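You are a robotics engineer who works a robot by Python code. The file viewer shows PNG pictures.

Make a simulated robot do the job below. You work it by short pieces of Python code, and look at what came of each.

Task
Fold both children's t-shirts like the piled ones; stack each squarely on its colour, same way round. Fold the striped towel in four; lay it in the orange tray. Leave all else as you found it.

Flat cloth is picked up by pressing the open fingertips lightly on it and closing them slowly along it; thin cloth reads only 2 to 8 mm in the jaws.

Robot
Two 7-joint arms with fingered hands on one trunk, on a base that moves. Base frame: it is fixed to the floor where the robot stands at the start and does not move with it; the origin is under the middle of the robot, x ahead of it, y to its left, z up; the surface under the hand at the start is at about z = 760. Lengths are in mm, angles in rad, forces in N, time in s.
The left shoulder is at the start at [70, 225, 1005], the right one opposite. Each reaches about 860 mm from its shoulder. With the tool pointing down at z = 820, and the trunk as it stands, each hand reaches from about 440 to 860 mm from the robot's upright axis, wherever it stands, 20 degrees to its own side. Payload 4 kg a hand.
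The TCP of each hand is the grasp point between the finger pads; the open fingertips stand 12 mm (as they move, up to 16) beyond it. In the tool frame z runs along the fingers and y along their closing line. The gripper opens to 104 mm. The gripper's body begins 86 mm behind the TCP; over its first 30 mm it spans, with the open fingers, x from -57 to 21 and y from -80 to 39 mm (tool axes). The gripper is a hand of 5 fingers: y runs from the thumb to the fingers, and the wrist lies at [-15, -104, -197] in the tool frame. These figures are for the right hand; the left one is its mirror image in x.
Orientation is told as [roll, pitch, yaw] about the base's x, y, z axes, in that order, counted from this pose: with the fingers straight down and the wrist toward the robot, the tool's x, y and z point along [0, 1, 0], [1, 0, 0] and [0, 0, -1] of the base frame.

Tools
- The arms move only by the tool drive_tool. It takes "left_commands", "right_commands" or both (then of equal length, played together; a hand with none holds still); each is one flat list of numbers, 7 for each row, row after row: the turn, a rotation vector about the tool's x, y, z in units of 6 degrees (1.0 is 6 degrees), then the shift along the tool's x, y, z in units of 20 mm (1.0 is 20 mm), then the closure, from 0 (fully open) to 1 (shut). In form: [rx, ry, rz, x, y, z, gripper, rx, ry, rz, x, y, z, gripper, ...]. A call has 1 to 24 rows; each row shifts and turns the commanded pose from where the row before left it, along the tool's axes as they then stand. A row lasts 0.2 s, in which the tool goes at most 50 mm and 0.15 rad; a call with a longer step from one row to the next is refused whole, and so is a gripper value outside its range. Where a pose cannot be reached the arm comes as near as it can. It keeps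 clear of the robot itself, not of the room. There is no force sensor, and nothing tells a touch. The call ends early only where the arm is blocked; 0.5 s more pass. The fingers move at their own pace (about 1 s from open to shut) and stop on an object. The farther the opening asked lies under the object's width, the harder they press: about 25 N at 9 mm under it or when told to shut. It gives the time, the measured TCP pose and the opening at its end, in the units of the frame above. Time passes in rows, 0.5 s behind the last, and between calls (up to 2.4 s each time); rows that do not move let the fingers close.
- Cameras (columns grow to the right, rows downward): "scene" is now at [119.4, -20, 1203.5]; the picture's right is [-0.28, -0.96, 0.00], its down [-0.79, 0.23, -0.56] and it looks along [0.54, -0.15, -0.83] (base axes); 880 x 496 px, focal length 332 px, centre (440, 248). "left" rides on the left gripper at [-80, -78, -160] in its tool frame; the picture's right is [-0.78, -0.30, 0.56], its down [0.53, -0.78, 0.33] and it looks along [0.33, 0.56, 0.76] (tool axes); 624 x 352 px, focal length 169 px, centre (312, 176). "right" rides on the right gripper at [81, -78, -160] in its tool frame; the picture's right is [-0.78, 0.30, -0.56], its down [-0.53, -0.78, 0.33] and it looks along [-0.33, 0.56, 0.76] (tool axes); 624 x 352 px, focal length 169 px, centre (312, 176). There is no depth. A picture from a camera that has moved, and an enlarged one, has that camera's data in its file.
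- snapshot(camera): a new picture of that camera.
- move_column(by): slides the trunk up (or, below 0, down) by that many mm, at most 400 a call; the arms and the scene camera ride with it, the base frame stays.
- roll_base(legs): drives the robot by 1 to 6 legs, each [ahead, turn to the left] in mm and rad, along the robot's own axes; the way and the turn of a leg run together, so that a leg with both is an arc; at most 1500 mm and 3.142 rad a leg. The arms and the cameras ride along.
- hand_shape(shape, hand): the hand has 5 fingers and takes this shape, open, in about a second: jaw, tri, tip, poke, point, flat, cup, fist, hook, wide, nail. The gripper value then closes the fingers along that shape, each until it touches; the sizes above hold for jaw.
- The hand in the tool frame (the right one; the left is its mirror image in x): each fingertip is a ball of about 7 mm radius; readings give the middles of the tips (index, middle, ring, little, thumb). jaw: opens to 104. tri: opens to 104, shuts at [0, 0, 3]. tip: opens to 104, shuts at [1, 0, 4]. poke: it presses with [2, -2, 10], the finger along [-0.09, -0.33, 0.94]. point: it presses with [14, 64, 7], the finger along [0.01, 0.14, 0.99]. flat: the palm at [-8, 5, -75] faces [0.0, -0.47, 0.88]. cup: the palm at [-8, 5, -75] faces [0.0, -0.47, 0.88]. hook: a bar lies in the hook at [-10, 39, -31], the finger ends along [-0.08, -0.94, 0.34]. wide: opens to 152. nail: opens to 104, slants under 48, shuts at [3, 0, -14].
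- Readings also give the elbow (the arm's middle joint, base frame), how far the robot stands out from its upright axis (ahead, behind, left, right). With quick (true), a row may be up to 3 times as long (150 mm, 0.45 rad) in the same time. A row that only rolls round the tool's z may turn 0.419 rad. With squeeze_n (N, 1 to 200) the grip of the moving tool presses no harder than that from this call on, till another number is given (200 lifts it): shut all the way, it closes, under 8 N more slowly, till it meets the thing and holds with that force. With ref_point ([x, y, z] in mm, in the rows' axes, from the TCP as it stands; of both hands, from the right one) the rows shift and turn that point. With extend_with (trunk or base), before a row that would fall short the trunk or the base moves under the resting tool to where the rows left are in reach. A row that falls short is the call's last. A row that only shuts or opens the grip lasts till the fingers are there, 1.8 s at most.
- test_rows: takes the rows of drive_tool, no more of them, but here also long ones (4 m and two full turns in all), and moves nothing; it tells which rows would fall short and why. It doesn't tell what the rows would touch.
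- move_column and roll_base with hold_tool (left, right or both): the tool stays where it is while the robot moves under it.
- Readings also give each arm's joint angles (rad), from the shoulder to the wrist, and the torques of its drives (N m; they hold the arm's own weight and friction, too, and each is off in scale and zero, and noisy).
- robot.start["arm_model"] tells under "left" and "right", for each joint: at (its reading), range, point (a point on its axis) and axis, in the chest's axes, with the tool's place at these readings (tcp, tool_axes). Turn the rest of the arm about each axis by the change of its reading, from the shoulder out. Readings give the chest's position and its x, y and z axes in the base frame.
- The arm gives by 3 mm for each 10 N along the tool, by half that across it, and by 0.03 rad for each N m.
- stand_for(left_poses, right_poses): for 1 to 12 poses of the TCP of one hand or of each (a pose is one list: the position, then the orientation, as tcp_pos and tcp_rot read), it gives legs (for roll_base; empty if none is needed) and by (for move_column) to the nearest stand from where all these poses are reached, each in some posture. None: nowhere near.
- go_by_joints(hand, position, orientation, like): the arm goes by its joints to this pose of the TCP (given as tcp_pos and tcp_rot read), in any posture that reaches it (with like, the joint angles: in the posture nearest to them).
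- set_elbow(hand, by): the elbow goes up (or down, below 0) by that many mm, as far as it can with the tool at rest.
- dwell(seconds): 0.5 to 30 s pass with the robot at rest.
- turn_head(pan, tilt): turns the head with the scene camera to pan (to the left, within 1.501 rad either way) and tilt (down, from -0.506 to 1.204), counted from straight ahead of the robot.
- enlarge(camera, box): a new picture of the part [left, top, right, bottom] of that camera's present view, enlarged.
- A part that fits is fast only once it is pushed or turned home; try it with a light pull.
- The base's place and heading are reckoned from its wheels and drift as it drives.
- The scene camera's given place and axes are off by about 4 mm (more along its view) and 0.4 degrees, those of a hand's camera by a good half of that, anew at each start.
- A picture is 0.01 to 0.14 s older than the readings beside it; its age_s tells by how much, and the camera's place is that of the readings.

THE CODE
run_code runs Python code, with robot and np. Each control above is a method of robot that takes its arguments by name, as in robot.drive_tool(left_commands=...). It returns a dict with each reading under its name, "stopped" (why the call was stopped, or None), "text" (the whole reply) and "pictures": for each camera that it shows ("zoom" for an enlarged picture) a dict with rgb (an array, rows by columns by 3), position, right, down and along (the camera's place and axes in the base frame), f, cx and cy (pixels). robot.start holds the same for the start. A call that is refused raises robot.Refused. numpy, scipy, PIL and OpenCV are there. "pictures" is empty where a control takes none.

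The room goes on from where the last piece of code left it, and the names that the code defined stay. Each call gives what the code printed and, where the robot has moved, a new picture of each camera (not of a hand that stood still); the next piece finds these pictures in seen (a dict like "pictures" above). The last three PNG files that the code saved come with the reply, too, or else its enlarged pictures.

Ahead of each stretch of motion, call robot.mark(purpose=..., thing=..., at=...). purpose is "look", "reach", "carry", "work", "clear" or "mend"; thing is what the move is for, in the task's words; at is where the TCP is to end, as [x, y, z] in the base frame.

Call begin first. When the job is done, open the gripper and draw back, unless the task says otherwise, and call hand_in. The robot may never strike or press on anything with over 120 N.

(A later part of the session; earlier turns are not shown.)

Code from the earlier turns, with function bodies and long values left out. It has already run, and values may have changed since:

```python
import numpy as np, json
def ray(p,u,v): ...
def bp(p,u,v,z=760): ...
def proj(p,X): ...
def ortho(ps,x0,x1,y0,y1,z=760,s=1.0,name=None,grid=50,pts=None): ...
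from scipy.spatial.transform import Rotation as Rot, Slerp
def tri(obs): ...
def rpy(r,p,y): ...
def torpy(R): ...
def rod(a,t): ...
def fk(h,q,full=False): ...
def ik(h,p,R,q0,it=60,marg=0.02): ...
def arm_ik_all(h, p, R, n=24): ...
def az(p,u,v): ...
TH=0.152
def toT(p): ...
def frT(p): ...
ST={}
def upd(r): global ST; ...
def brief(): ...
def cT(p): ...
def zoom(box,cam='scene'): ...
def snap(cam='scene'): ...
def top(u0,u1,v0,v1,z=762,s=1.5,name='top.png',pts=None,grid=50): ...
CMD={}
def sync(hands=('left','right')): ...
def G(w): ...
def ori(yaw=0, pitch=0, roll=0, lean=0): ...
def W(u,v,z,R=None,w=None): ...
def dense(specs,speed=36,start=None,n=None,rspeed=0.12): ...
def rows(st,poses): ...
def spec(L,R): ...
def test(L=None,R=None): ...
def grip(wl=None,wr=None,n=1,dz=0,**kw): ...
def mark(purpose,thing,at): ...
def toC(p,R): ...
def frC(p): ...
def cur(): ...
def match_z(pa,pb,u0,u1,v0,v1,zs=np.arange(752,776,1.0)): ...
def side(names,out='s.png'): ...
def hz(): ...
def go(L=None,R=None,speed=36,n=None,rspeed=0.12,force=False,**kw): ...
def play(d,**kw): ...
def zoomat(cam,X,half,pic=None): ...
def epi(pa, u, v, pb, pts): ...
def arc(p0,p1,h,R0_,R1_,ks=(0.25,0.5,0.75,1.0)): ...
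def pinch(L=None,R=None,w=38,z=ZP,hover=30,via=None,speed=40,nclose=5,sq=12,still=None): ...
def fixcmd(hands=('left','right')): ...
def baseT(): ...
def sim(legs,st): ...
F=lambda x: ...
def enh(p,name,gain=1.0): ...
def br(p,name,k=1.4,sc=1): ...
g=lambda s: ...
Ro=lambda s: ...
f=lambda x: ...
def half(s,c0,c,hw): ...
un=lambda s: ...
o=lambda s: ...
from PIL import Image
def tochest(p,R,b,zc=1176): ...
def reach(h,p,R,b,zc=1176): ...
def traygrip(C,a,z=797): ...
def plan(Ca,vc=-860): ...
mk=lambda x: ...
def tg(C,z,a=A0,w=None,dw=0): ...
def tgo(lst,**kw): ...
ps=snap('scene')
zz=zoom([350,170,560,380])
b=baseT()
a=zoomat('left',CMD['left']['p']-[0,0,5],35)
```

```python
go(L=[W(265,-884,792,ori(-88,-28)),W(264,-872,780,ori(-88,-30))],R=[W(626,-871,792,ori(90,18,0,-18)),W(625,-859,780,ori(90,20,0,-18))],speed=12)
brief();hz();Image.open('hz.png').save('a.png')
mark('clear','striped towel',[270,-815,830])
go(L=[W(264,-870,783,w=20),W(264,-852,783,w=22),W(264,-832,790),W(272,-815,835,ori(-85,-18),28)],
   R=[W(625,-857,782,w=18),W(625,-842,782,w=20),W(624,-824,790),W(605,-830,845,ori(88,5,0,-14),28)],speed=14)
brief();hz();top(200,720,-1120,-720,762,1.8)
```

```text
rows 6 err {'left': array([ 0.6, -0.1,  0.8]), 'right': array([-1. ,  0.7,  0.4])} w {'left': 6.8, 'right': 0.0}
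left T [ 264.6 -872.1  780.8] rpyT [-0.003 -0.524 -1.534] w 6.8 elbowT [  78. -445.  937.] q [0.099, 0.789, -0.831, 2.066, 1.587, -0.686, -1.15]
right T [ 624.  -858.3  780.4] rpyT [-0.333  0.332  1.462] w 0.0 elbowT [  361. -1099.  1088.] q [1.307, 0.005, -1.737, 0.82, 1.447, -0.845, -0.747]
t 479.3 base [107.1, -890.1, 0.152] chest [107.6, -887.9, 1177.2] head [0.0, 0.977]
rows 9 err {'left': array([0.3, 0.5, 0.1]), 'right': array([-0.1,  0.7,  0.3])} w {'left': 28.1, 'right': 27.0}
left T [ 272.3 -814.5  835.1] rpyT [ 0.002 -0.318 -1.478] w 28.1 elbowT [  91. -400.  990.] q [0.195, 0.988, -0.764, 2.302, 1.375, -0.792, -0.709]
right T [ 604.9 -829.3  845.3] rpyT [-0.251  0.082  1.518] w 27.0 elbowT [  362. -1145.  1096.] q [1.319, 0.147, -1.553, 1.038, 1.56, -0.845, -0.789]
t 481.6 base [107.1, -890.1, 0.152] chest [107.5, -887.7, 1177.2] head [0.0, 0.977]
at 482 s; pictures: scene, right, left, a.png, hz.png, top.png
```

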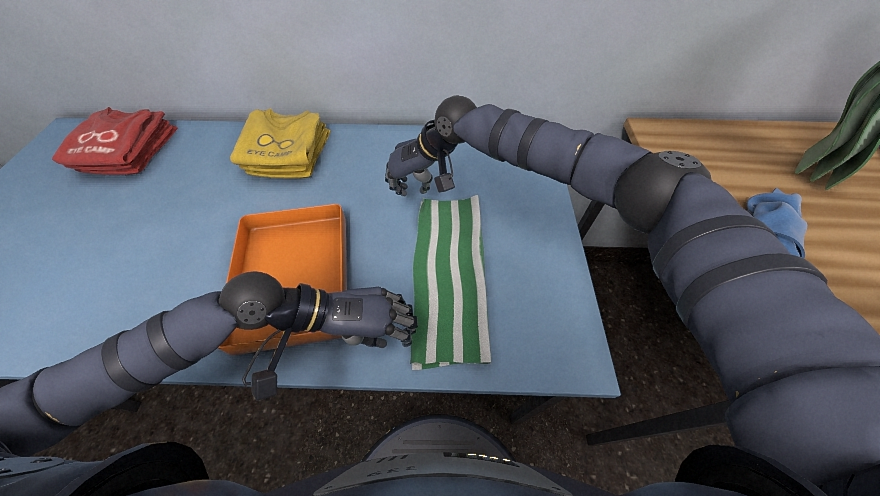

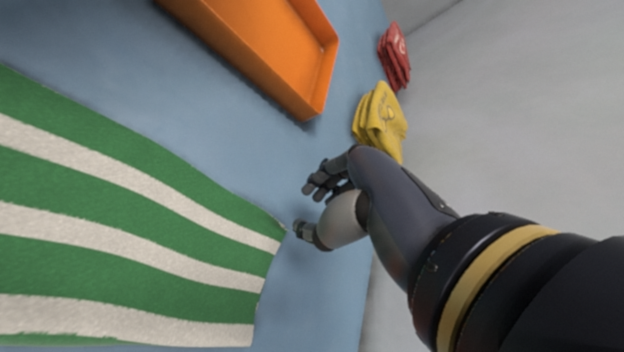

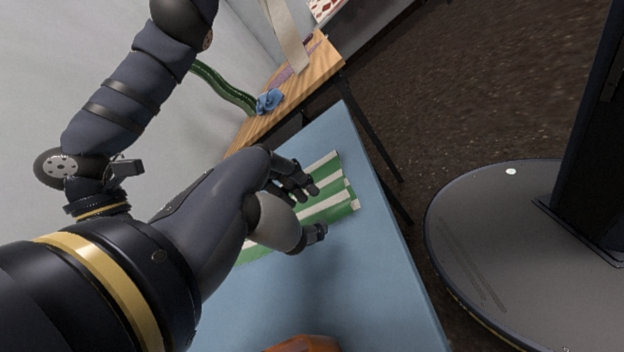

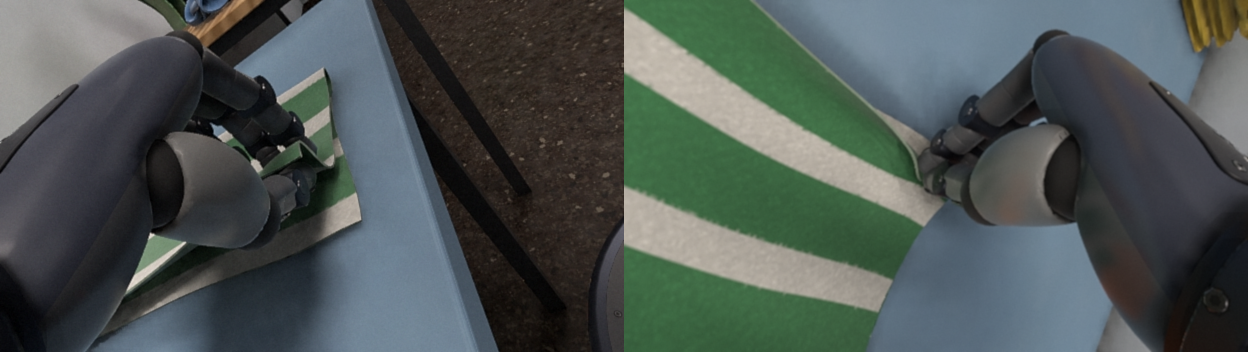

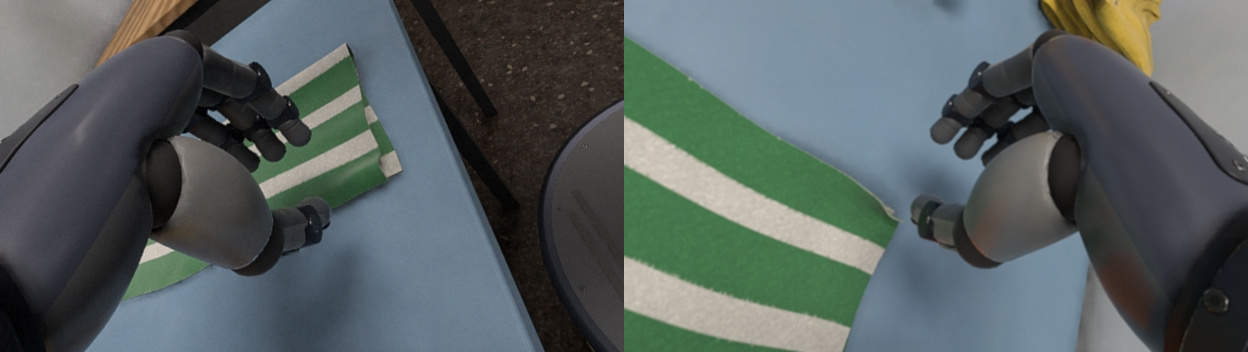

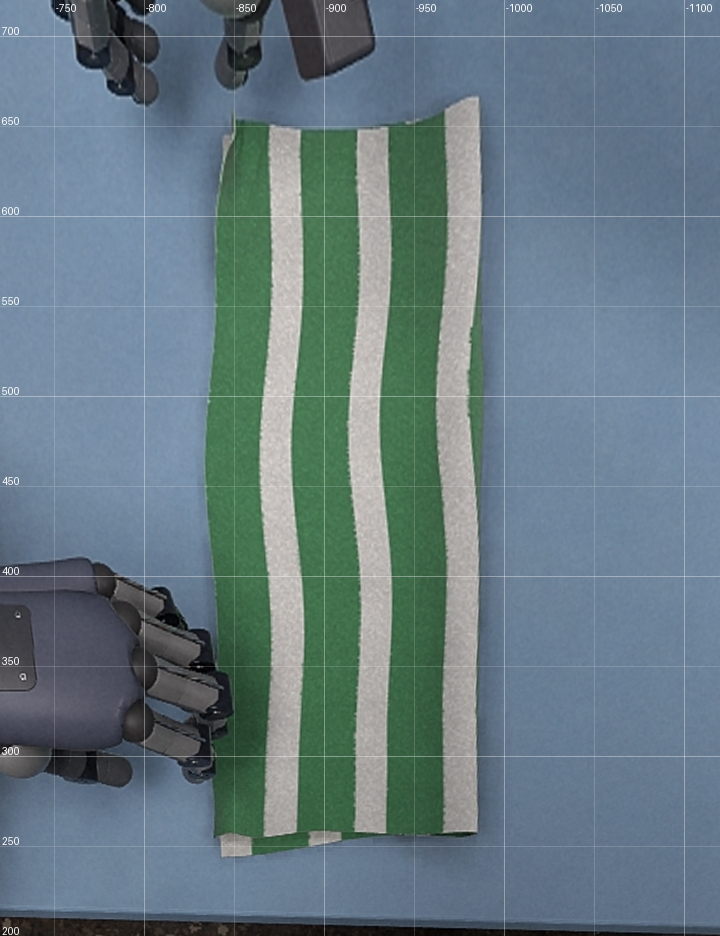

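```python
def tst(Lp,Rp,n=24):
    d=dense(spec(Lp,Rp),36,rspeed=0.14);N=len(d['left'])
    idx=np.unique(np.round(np.linspace(0,N-1,min(n,N))).astype(int))
    t=robot.test_rows(**{h+'_commands':rows(CMD[h],[d[h][i] for i in idx]) for h in d})['text'];print(N,t.split('fingertips')[0][:420])
for yw,pt in [(85,-4),(70,-4),(85,-8)]:
    tst([W(277,-852,800,ori(-yw,pt),28),W(277,-852,771),W(277,-863,771,w=0)],[W(400,-960,860,ori(yw,pt)),W(277,-972,771,w=28),W(277,-961,771,w=0)])
a=zoomat('left',[270,-910,765],60);br(a,'a.png',1.3,1)
b_=zoomat('scene',[290,-912,765],70);br(b_,'b.png',1.1,1)
print(ST['left_fingertips'])
```

```text
13 every row is in reach
left 
13 every row is in reach
left 
13 every row is in reach
left 
[[-5.7, 20.0, 3.6], [10.8, 21.0, 4.1], [28.4, 21.7, 0.7], [43.2, 23.3, -11.6], [0.3, -21.6, 2.6]]
at 482 s; pictures: scene, a.png, b.png
```

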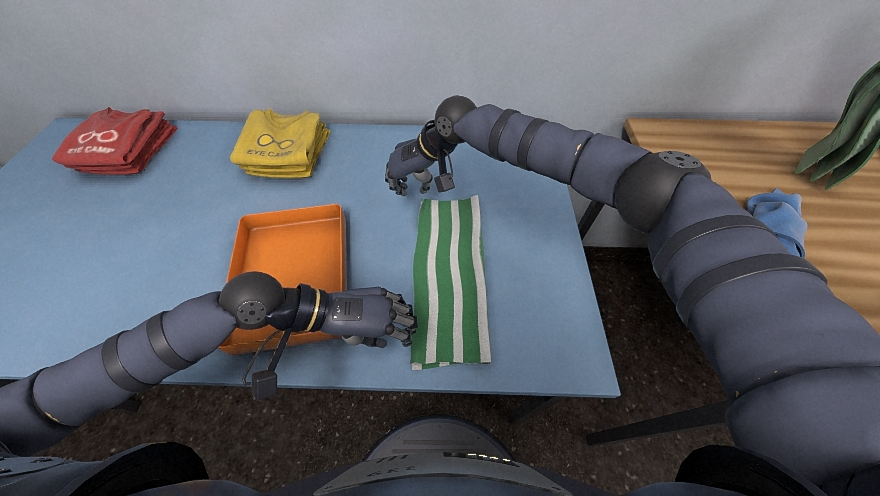

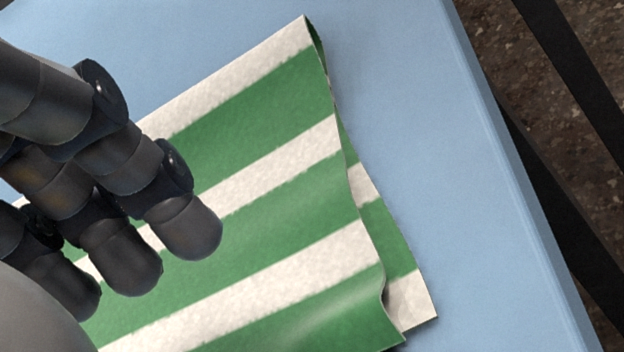

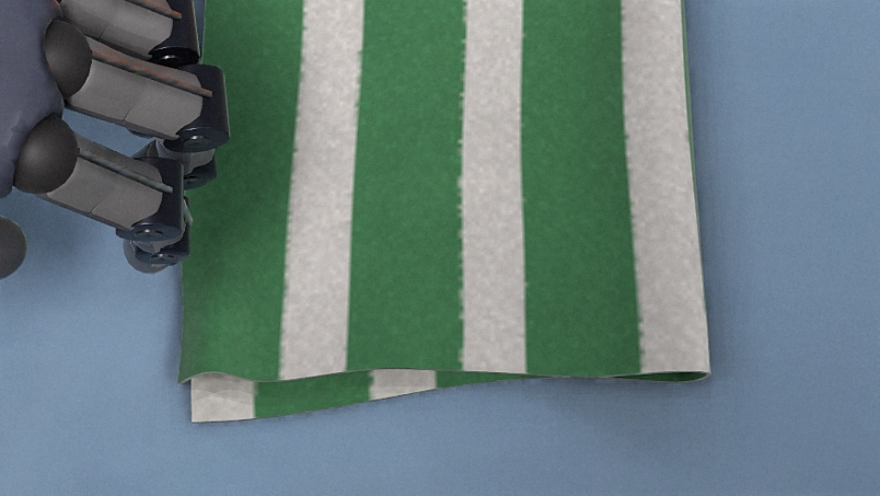

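```python
mark('reach','striped towel',[277,-862,771])
OL=ori(-86,-5);OR=ori(86,-5)
pinch(L=(277,-861,OL,770.3),R=(278,-975,OR,770.8),w=30,hover=28,via={'left':[W(274,-830,830)],'right':[W(420,-965,860,OR)]},sq=14,nclose=6,still={'left':'fingers','right':'fingers'})
brief();hz();Image.open('hz.png').save('a.png')
mark('work','striped towel',[628,-912,800])
l=CMD['left']['p'];r_=CMD['right']['p']
go(L=[W(292,l[1]+4,806,ori(-87,-25,0,10))],R=[W(293,r_[1]-4,806,ori(87,-25,0,10))],speed=18)
brief();hz()
```

```text
rows 20 err {'left': array([-0.3, -0.1,  1.1]), 'right': array([-0.7, -0.3,  0.1])} w {'left': 10.4, 'right': 11.8}
left T [ 277.5 -873.   772.4] rpyT [ 0.    -0.091 -1.505] w 10.4 elbowT [ 137. -479.  923.] q [0.325, 0.66, -0.976, 2.164, 0.941, -1.061, -0.447]
right T [ 278.1 -963.4  771.9] rpyT [ 0.002 -0.087  1.504] w 11.8 elbowT [  209. -1374.  1047.] q [0.916, 0.944, -1.658, 2.197, 1.045, -0.602, -0.239]
t 486.1 base [107.1, -890.1, 0.152] chest [107.3, -888.0, 1176.3] head [0.0, 0.977]
rows 5 err {'left': array([-0.1,  0. ,  0.5]), 'right': array([-0.1,  0.6, -0.1])} w {'left': 4.0, 'right': 6.7}
left T [ 291.9 -868.9  806.5] rpyT [-0.192 -0.424 -1.44 ] w 4.0 elbowT [ 120. -453.  938.] q [0.271, 0.752, -0.827, 2.042, 1.553, -0.864, -0.824]
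right T [ 292.9 -966.5  805.9] rpyT [ 0.187 -0.417  1.441] w 6.7 elbowT [  177. -1395.  1052.] q [0.812, 1.051, -1.508, 2.049, 2.089, -0.49, -1.166]
t 487.9 base [107.1, -890.1, 0.152] chest [107.6, -887.9, 1176.3] head [0.0, 0.977]
at 488 s; pictures: scene, right, left, a.png, hz.png
```

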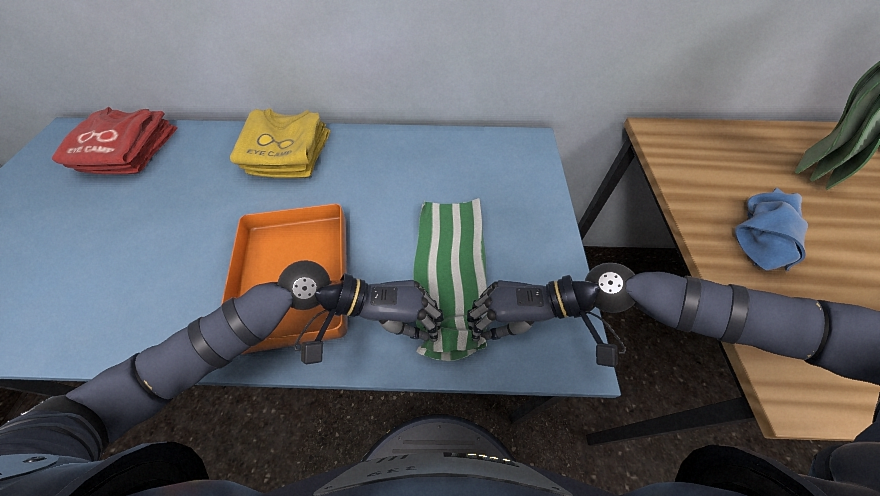

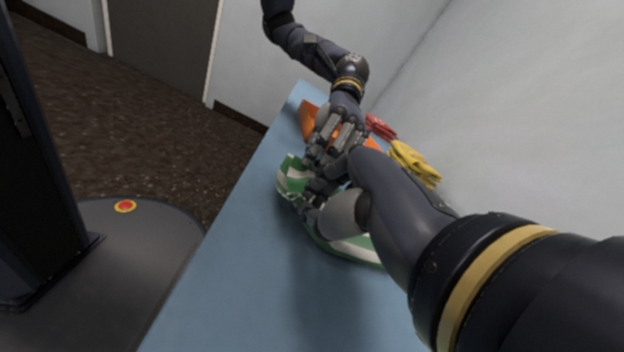

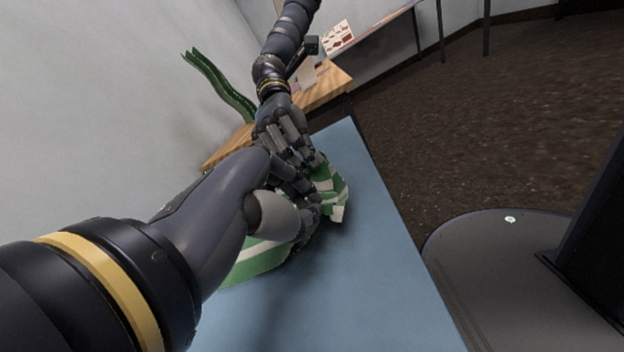

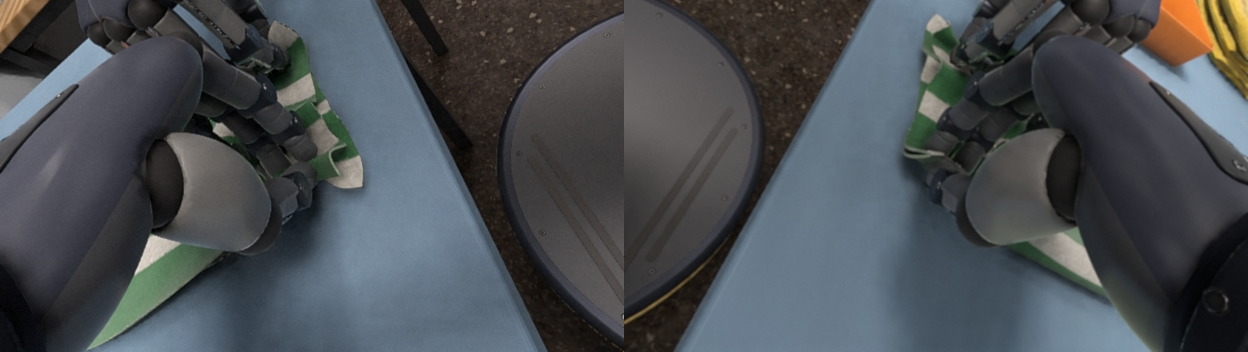

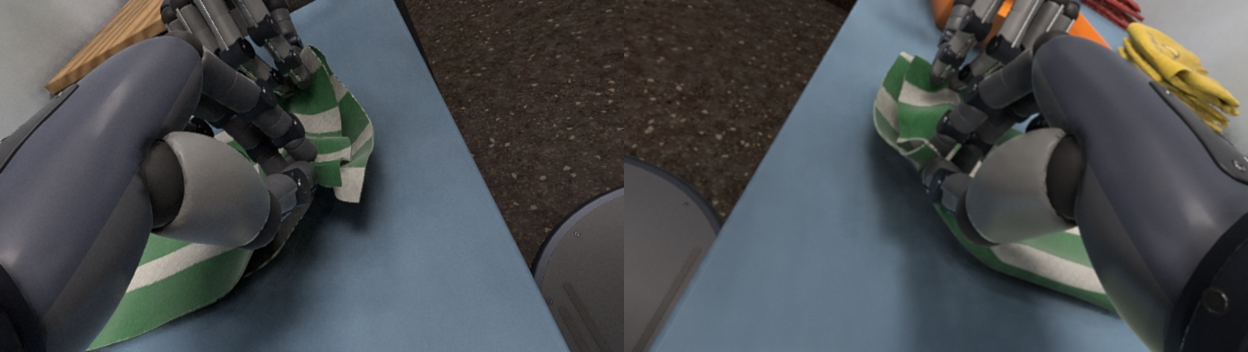

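```python
a=zoomat('left',CMD['left']['p']+[-5,0,-10],38);br(a,'a.png',1.8,1)
b_=zoomat('right',CMD['right']['p']+[-5,0,-10],38);br(b_,'b.png',1.8,1)
c_=zoomat('scene',[290,-917,790],60);br(c_,'c.png',1.3,1)
```

```text
at 488 s; pictures: a.png, b.png, c.png
```

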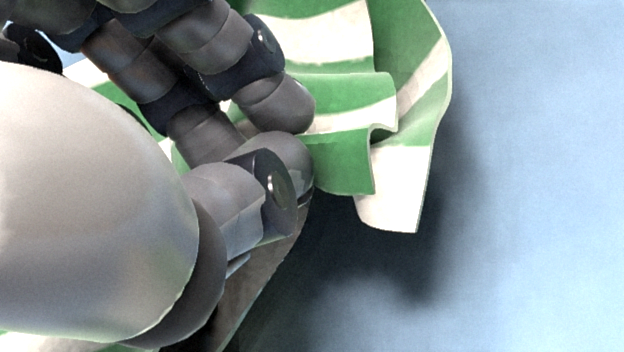

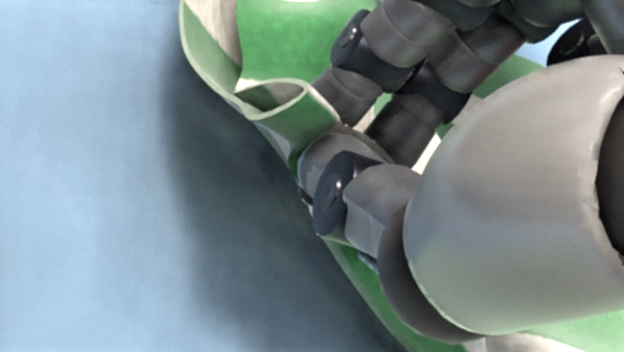

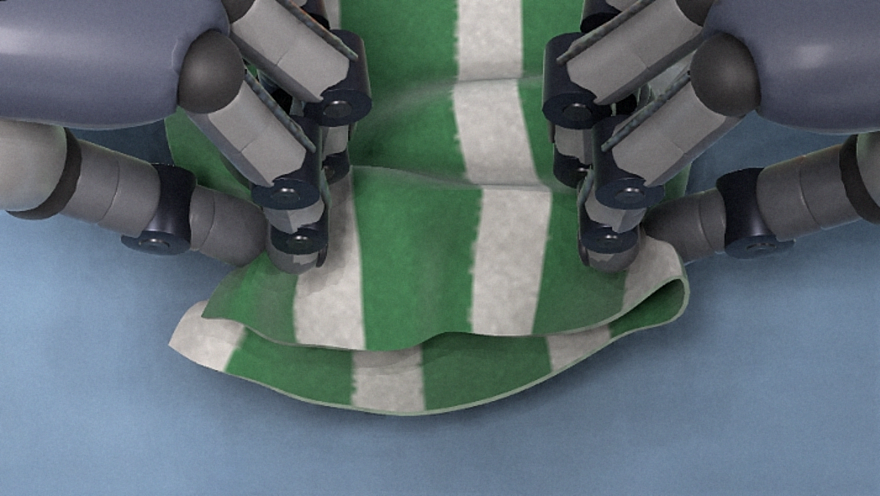

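```python
ps=snap('scene');zz=zoom([390,180,510,260]);ortho([ps,zz],580,700,-1020,-800,z=762,s=3,name='b.png',grid=20)
def half2(s,c,hw):
    return [W(335,c+s*49,852,ori(-s*88,-48,0,28)),W(392,c+s*50,900,ori(-s*90,-75,0,58)),W(470,c+s*hw,918,ori(-s*98,-90,0,95)),
            W(552,c+s*hw,886,ori(-s*108,-100,0,135)),W(606,c+s*hw,820,ori(-s*115,-110,0,170))]
go(L=half2(1,-917,51),R=half2(-1,-917,51),speed=28,rspeed=0.14)
brief();hz();zz=zoomat('scene',[550,-915,775],125);br(zz,'a.png',1.2,1)
```

```text
rows 26 err {'left': array([-0.1, -0.1,  0.6]), 'right': array([-0.3,  0.7, -0.1])} w {'left': 3.2, 'right': 6.5}
left T [ 605.9 -866.1  820.6] rpyT [-0.518  1.255  1.518] w 3.2 elbowT [ 361. -593. 1207.] q [1.716, 0.264, -2.557, 1.429, 2.88, -0.028, 1.962]
right T [ 605.7 -967.3  819.9] rpyT [ 0.524  1.255 -1.512] w 6.5 elbowT [  351. -1236.  1203.] q [1.707, 0.403, -2.536, 1.459, 2.88, -0.065, 1.845]
t 494.4 base [107.1, -890.1, 0.152] chest [107.5, -888.2, 1177.1] head [0.0, 0.977]
at 494 s; pictures: scene, right, left, b.png, hz.png, a.png
```

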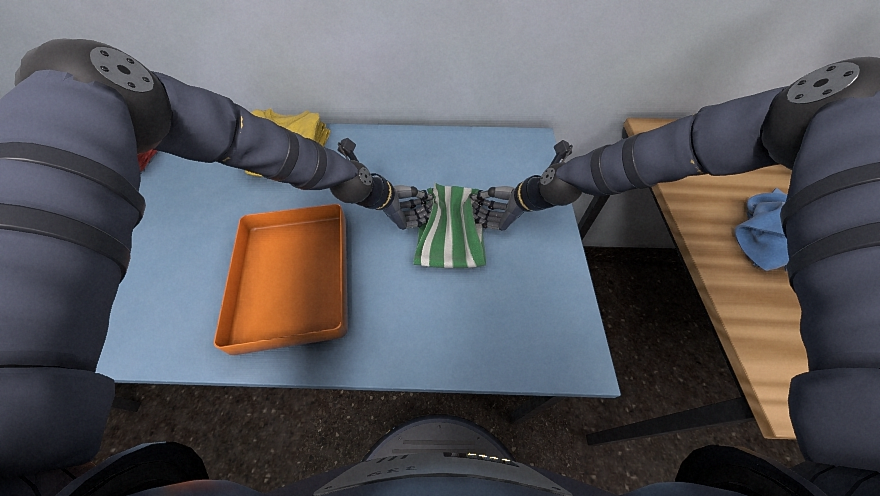

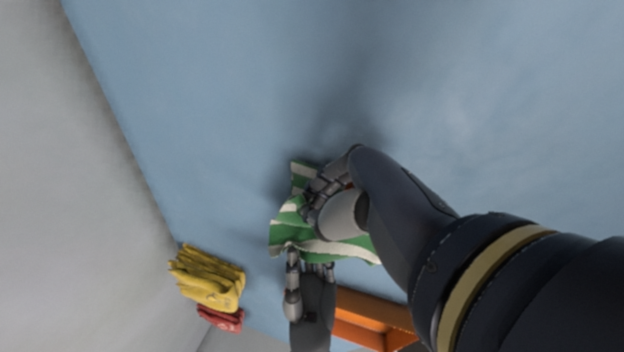

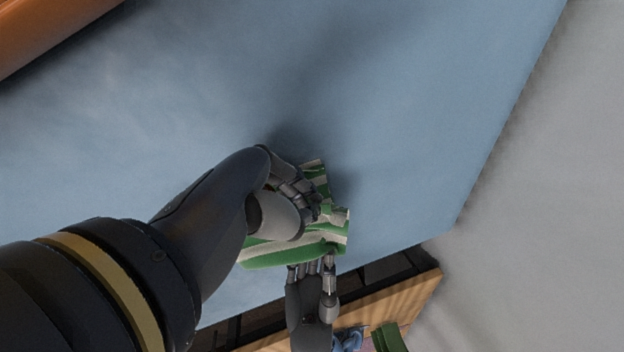

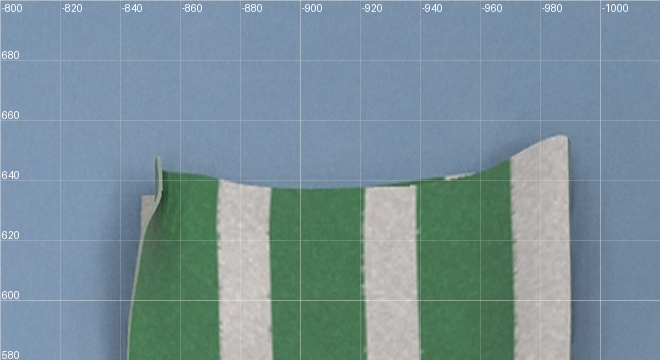

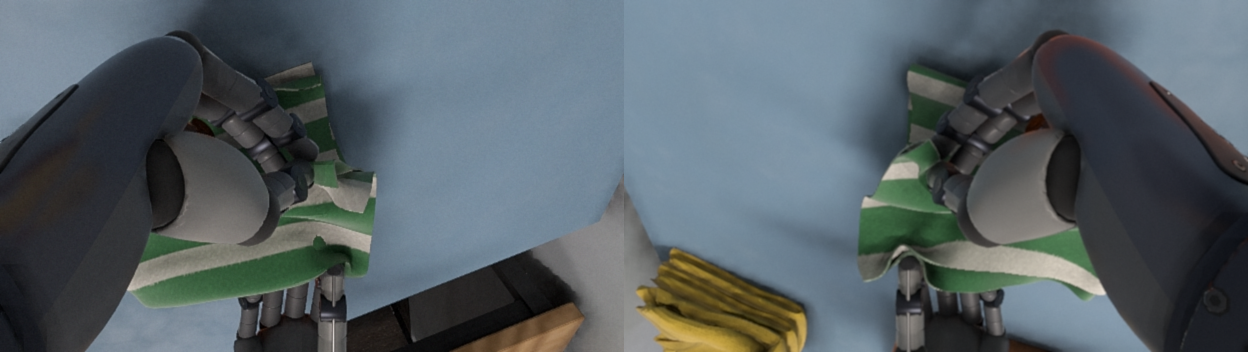

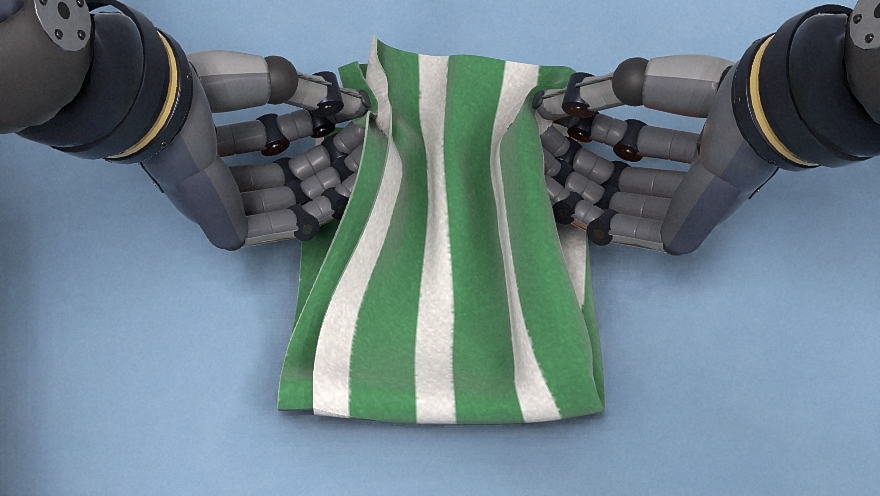

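```python
pl=snap('left');pr=snap('right')
print('lower far corners',np.round(bp(pl,320,159,762)),np.round(bp(pr,291,161,770)))
print('fold',[np.round(bp(zz,*q,770)) for q in [(278,409),(314,414),(450,424),(604,411)]])
a=zoomat('left',[625,-900,800],55,pl);br(a,'a.png',1.3,1)
b_=zoomat('right',[625,-930,800],55,pr);br(b_,'b.png',1.3,1)
for z in (815,825,835):print(z,[np.round(bp(zz,*q,z)) for q in [(340,66),(376,37),(450,55),(572,66)]])
```

```text
lower far corners [ 634. -846.  762.] [ 650. -984.  770.]
fold [array([ 459., -836.,  770.]), array([ 456., -853.,  770.]), array([ 451., -917.,  770.]), array([ 458., -990.,  770.])]
815 [array([ 637., -862.,  815.]), array([ 658., -880.,  815.]), array([ 645., -919.,  815.]), array([ 638., -981.,  815.])]
825 [array([ 627., -863.,  825.]), array([ 648., -881.,  825.]), array([ 635., -918.,  825.]), array([ 628., -980.,  825.])]
835 [array([ 618., -863.,  835.]), array([ 638., -881.,  835.]), array([ 625., -918.,  835.]), array([ 618., -978.,  835.])]
at 494 s; pictures: a.png, b.png
```

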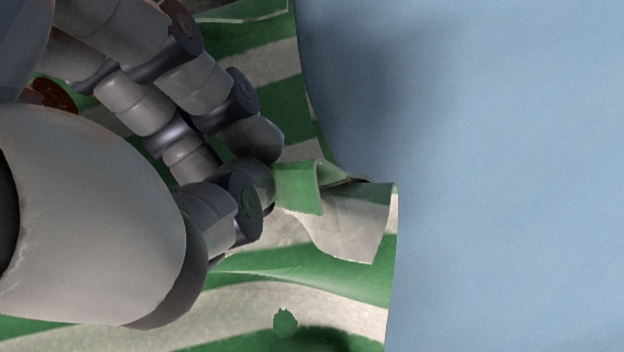

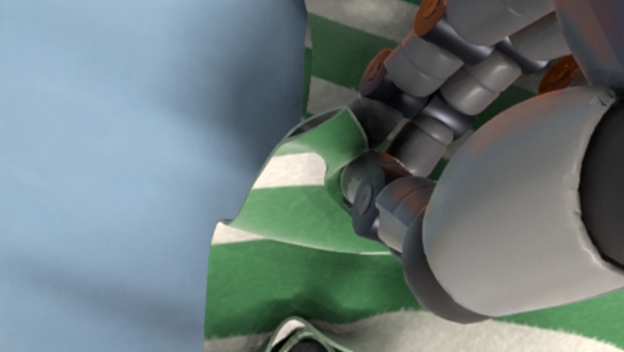

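```python
mark('mend','striped towel',[593,-866,804])
c=-916
def hp(s): 
    du=-4*s
    return [W(550,c+s*51,872,ori(-s*110,-103,0,145)),W(490,c+s*51,893,ori(-s*104,-96,0,118)),W(455,c+s*51,888,ori(-s*101,-94,0,108)),
            W(510+du,c+s*51,862,ori(-s*106,-100,0,132)),W(560+du,c+s*51,828,ori(-s*112,-107,0,157)),W(594+du,c+s*51,805,ori(-s*115,-110,0,170))]
go(L=hp(1),R=hp(-1),speed=26,rspeed=0.14)
brief();hz();zz=zoomat('scene',[550,-915,775],125);br(zz,'a.png',1.2,1)
pl=snap('left');pr=snap('right')
ortho([zz],400,700,-1020,-800,z=770,s=3,name='b.png',grid=20)
```

```text
rows 19 err {'left': array([ 0.1, -0.5,  0.2]), 'right': array([-0.3,  0.7, -0.3])} w {'left': 2.9, 'right': 6.3}
left T [ 590.1 -865.5  805.2] rpyT [-0.536  1.251  1.499] w 2.9 elbowT [ 361. -589. 1199.] q [1.698, 0.272, -2.566, 1.477, 2.88, 0.033, 1.941]
right T [ 597.7 -966.3  804.7] rpyT [ 0.531  1.257 -1.501] w 6.3 elbowT [  351. -1238.  1191.] q [1.677, 0.408, -2.527, 1.468, 2.88, -0.035, 1.822]
t 498.6 base [107.1, -890.1, 0.152] chest [107.7, -888.4, 1174.7] head [0.0, 0.977]
at 501 s; pictures: scene, right, left, hz.png, a.png, b.png
```

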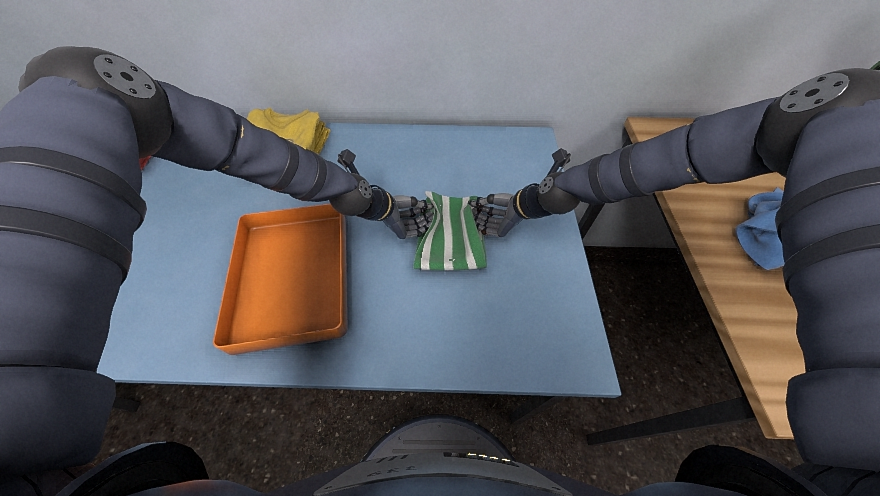

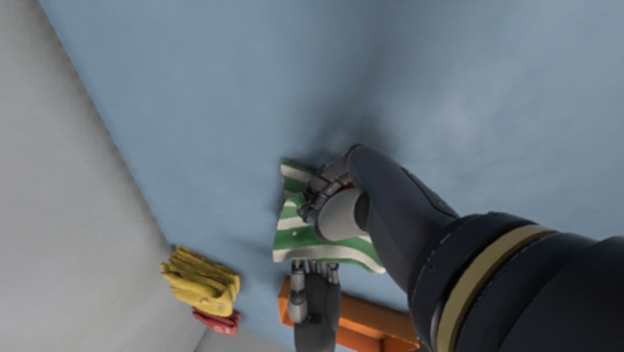

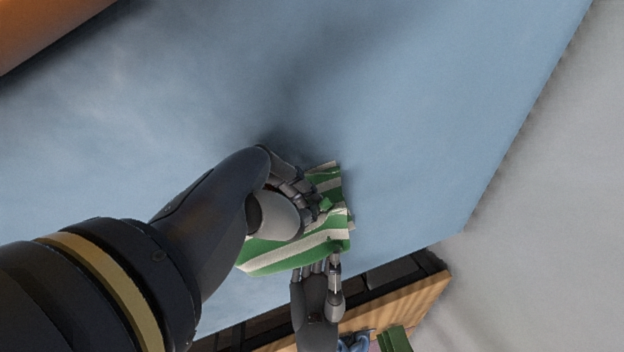

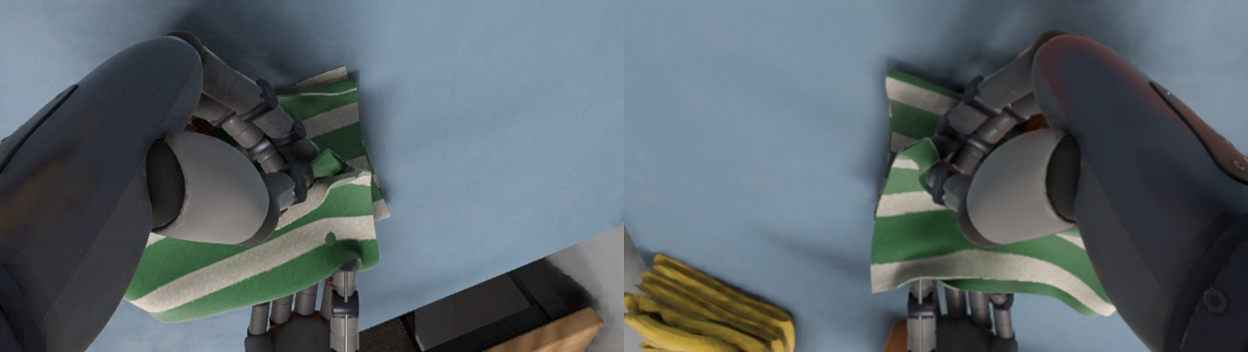

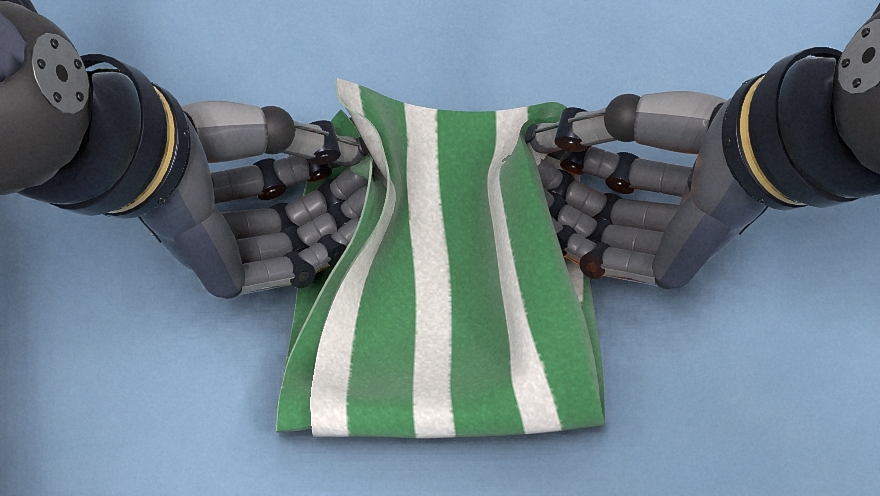

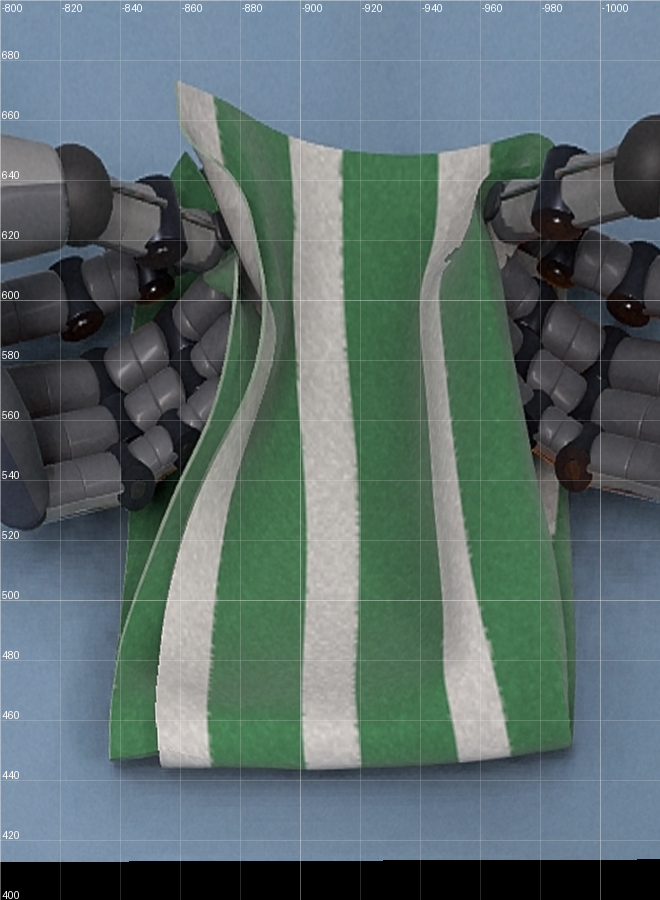

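```python
mark('clear','striped towel',[590,-800,812])
L0=CMD['left']['p'].copy();R0=CMD['right']['p'].copy()
def rel(p,s): return [W(p[0],p[1]+s*3,804,w=20),W(p[0],p[1]+s*16,805,w=24),W(p[0],p[1]+s*36,806,w=24),W(p[0],p[1]+s*58,813,w=24)]
go(L=rel(L0,1),R=rel(R0,-1),speed=10)
brief();hz();zz=zoomat('scene',[550,-915,775],125);br(zz,'a.png',1.2,1)
ortho([zz],400,700,-1020,-800,z=766,s=3,name='b.png',grid=20)
```

```text
rows 7 err {'left': array([ 0.1, -0.1,  0.3]), 'right': array([0.3, 0.7, 0.2])} w {'left': 24.3, 'right': 24.9}
left T [ 590.1 -807.1  813.3] rpyT [-0.539  1.251  1.496] w 24.3 elbowT [ 343. -537. 1200.] q [1.71, 0.442, -2.541, 1.518, 2.805, -0.031, 1.88]
right T [  598.3 -1024.3   813.2] rpyT [ 0.539  1.255 -1.492] w 24.9 elbowT [  326. -1289.  1186.] q [1.667, 0.586, -2.461, 1.482, 2.602, -0.133, 1.944]
t 503.5 base [107.1, -890.1, 0.152] chest [107.7, -888.0, 1174.3] head [0.0, 0.977]
at 504 s; pictures: scene, right, left, hz.png, a.png, b.png
```

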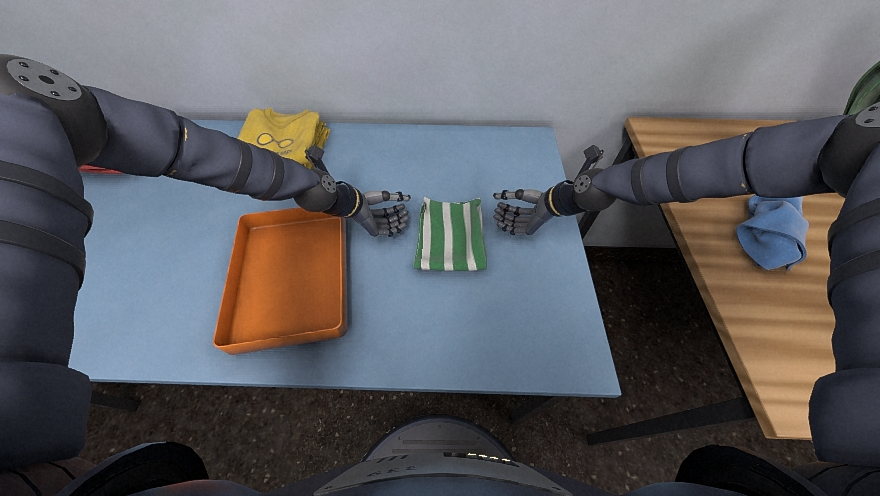

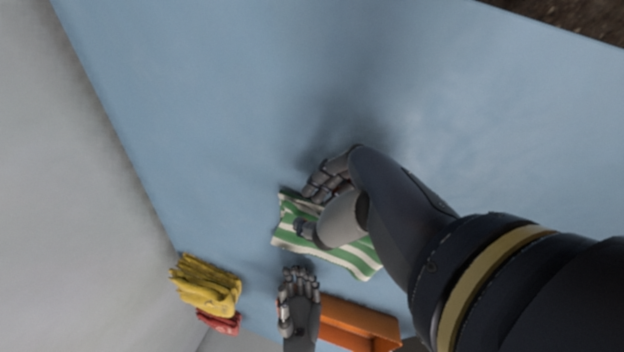

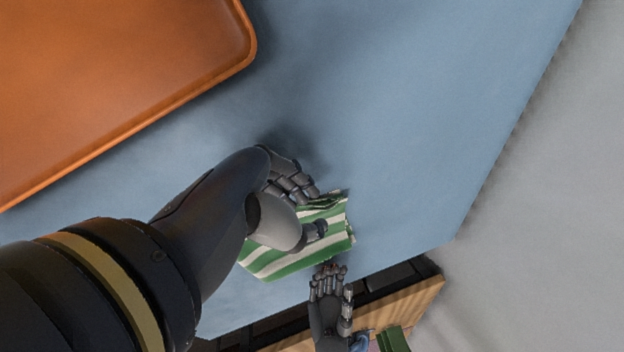

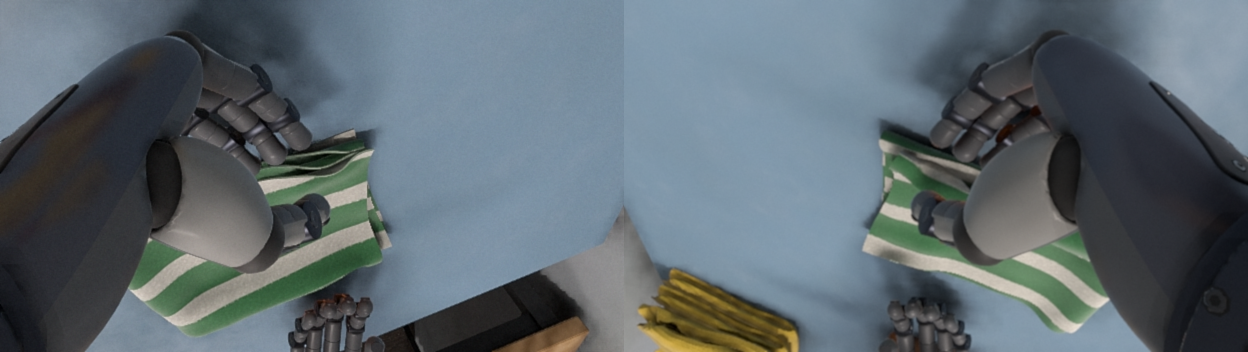

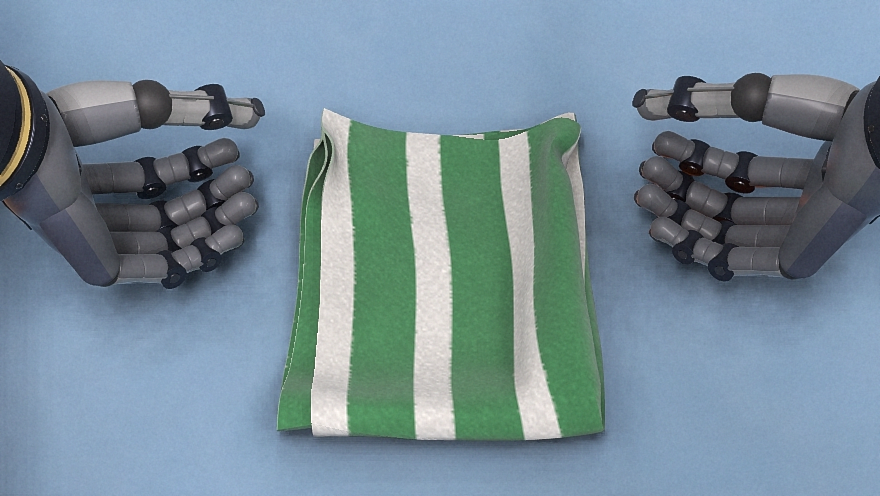

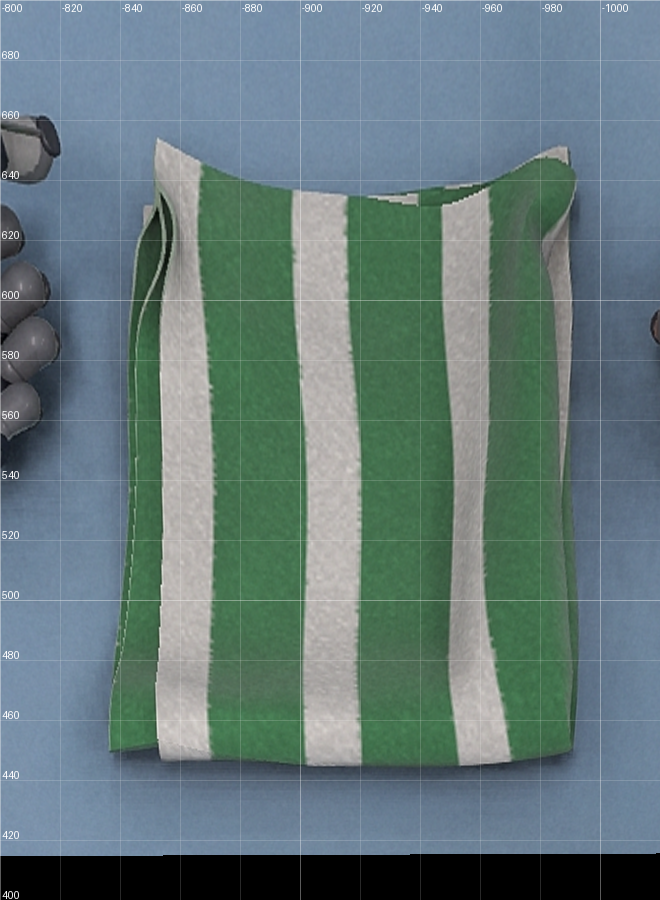

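```python
mark('reach','striped towel',[457,-866,774])
c=-915
OL=ori(-28,-12,-7);OR=ori(28,-12,7)
def un(s,O): return [W(575,c+s*108,858,ori(-s*108,-98,0,140)),W(525,c+s*100,885,ori(-s*95,-80,0,75)),W(480,c+s*80,860,ori(-s*60,-35,0,10),26),W(457,c+s*49,806,O,26)]
go(L=un(1,OL),R=un(-1,OR),speed=36,rspeed=0.14)
brief();hz()
pl=snap('left');pr=snap('right')
ortho([pl],400,540,-920,-800,z=768,s=4,name='a.png',grid=20,pts=[CMD['left']['p']+k*20*OL[:,1] for k in(-1,0,1)])
ortho([pr],400,540,-1030,-910,z=768,s=4,name='b.png',grid=20,pts=[CMD['right']['p']+k*20*OR[:,1] for k in(-1,0,1)])
Image.fromarray(np.hstack([np.array(Image.open('a.png')),np.array(Image.open('b.png'))])).save('b.png')
```

```text
Traceback (most recent call last):
  File "code171", line 5, in <module>
    go(L=un(1,OL),R=un(-1,OR),speed=36,rspeed=0.14)
    ~~^^^^^^^^^^^^^^^^^^^^^^^^^^^^^^^^^^^^^^^^^^^^^
  File "code22", line 3, in go
    d=dense(spec(L,R),speed,n=n,rspeed=rspeed)
  File "code12", line 25, in dense
    dt=[max(max(np.linalg.norm(wp[h][i+1]['p']-wp[h][i]['p'])/speed,Rot.from_matrix(wp[h][i]['R'].T@wp[h][i+1]['R']).magnitude()/rspeed,0.3) for h in hs) for i in range(K)]
        ~~~^^^^^^^^^^^^^^^^^^^^^^^^^^^^^^^^^^^^^^^^^^^^^^^^^^^^^^^^^^^^^^^^^^^^^^^^^^^^^^^^^^^^^^^^^^^^^^^^^^^^^^^^^^^^^^^^^^^^^^^^^^^^^^^^^^^^^^^^^^^^^^
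  File "code12", line 25, in <genexpr>
    dt=[max(max(np.linalg.norm(wp[h][i+1]['p']-wp[h][i]['p'])/speed,Rot.from_matrix(wp[h][i]['R'].T@wp[h][i+1]['R']).magnitude()/rspeed,0.3) for h in hs) for i in range(K)]
                                                                    ~~~~~~~~~~~~~~~^^^^^^^^^^^^^^^^^^^^^^^^^^^^^^^^^
ValueError: Expected `matrix` to have shape (3, 3) or (N, 3, 3), got (3,)
at 504 s; pictures: none, as the robot has not moved
```

```python
R0=np.array([[0,1,0],[1,0,0],[0,0,-1.]])
for h in ('left','right'):
    Rm=Rot.from_euler('z',-TH).as_matrix()@rpy(*ST[h+'_tcp_rot'])
    print(Rot.from_matrix(Rm.T@CMD[h]['R']).magnitude())
print(Rot.from_matrix(ori(-115,-110,0,170).T@CMD['left']['R']).magnitude())
```

```text
0.004603065716851523
0.004930986236371797
5.411718447069578e-17
at 504 s; pictures: none, as the robot has not moved
```

```python
mark('reach','striped towel',[457,-866,774])
c=-915
OL=ori(-28,-12,-7);OR=ori(28,-12,7)
go(L=un(1,OL),R=un(-1,OR),speed=36,rspeed=0.14)
brief();hz()
pl=snap('left');pr=snap('right')
ortho([pl],400,540,-920,-800,z=768,s=4,name='a.png',grid=20,pts=[CMD['left']['p']+k*20*OL[:,1] for k in(-1,0,1)])
ortho([pr],400,540,-1030,-910,z=768,s=4,name='b.png',grid=20,pts=[CMD['right']['p']+k*20*OR[:,1] for k in(-1,0,1)])
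Image.fromarray(np.hstack([np.array(Image.open('a.png')),np.array(Image.open('b.png'))])).save('b.png')
```

```text
rows 29 err {'left': array([1. , 0.3, 0.1]), 'right': array([-0. ,  0.6, -0.1])} w {'left': 26.4, 'right': 27.0}
left T [ 458.  -865.7  806.1] rpyT [-0.119 -0.213 -0.491] w 26.4 elbowT [ 274. -472. 1047.] q [1.079, 0.693, -1.67, 1.998, 0.258, -0.833, 1.299]
right T [ 457.  -963.4  805.9] rpyT [ 0.12  -0.209  0.49 ] w 27.0 elbowT [  124. -1260.   887.] q [0.216, 0.476, -0.576, 2.039, 0.435, -1.056, 0.298]
t 510.1 base [107.1, -890.1, 0.152] chest [107.8, -888.0, 1174.3] head [0.0, 0.977]
at 510 s; pictures: scene, right, left, hz.png, a.png, b.png
```

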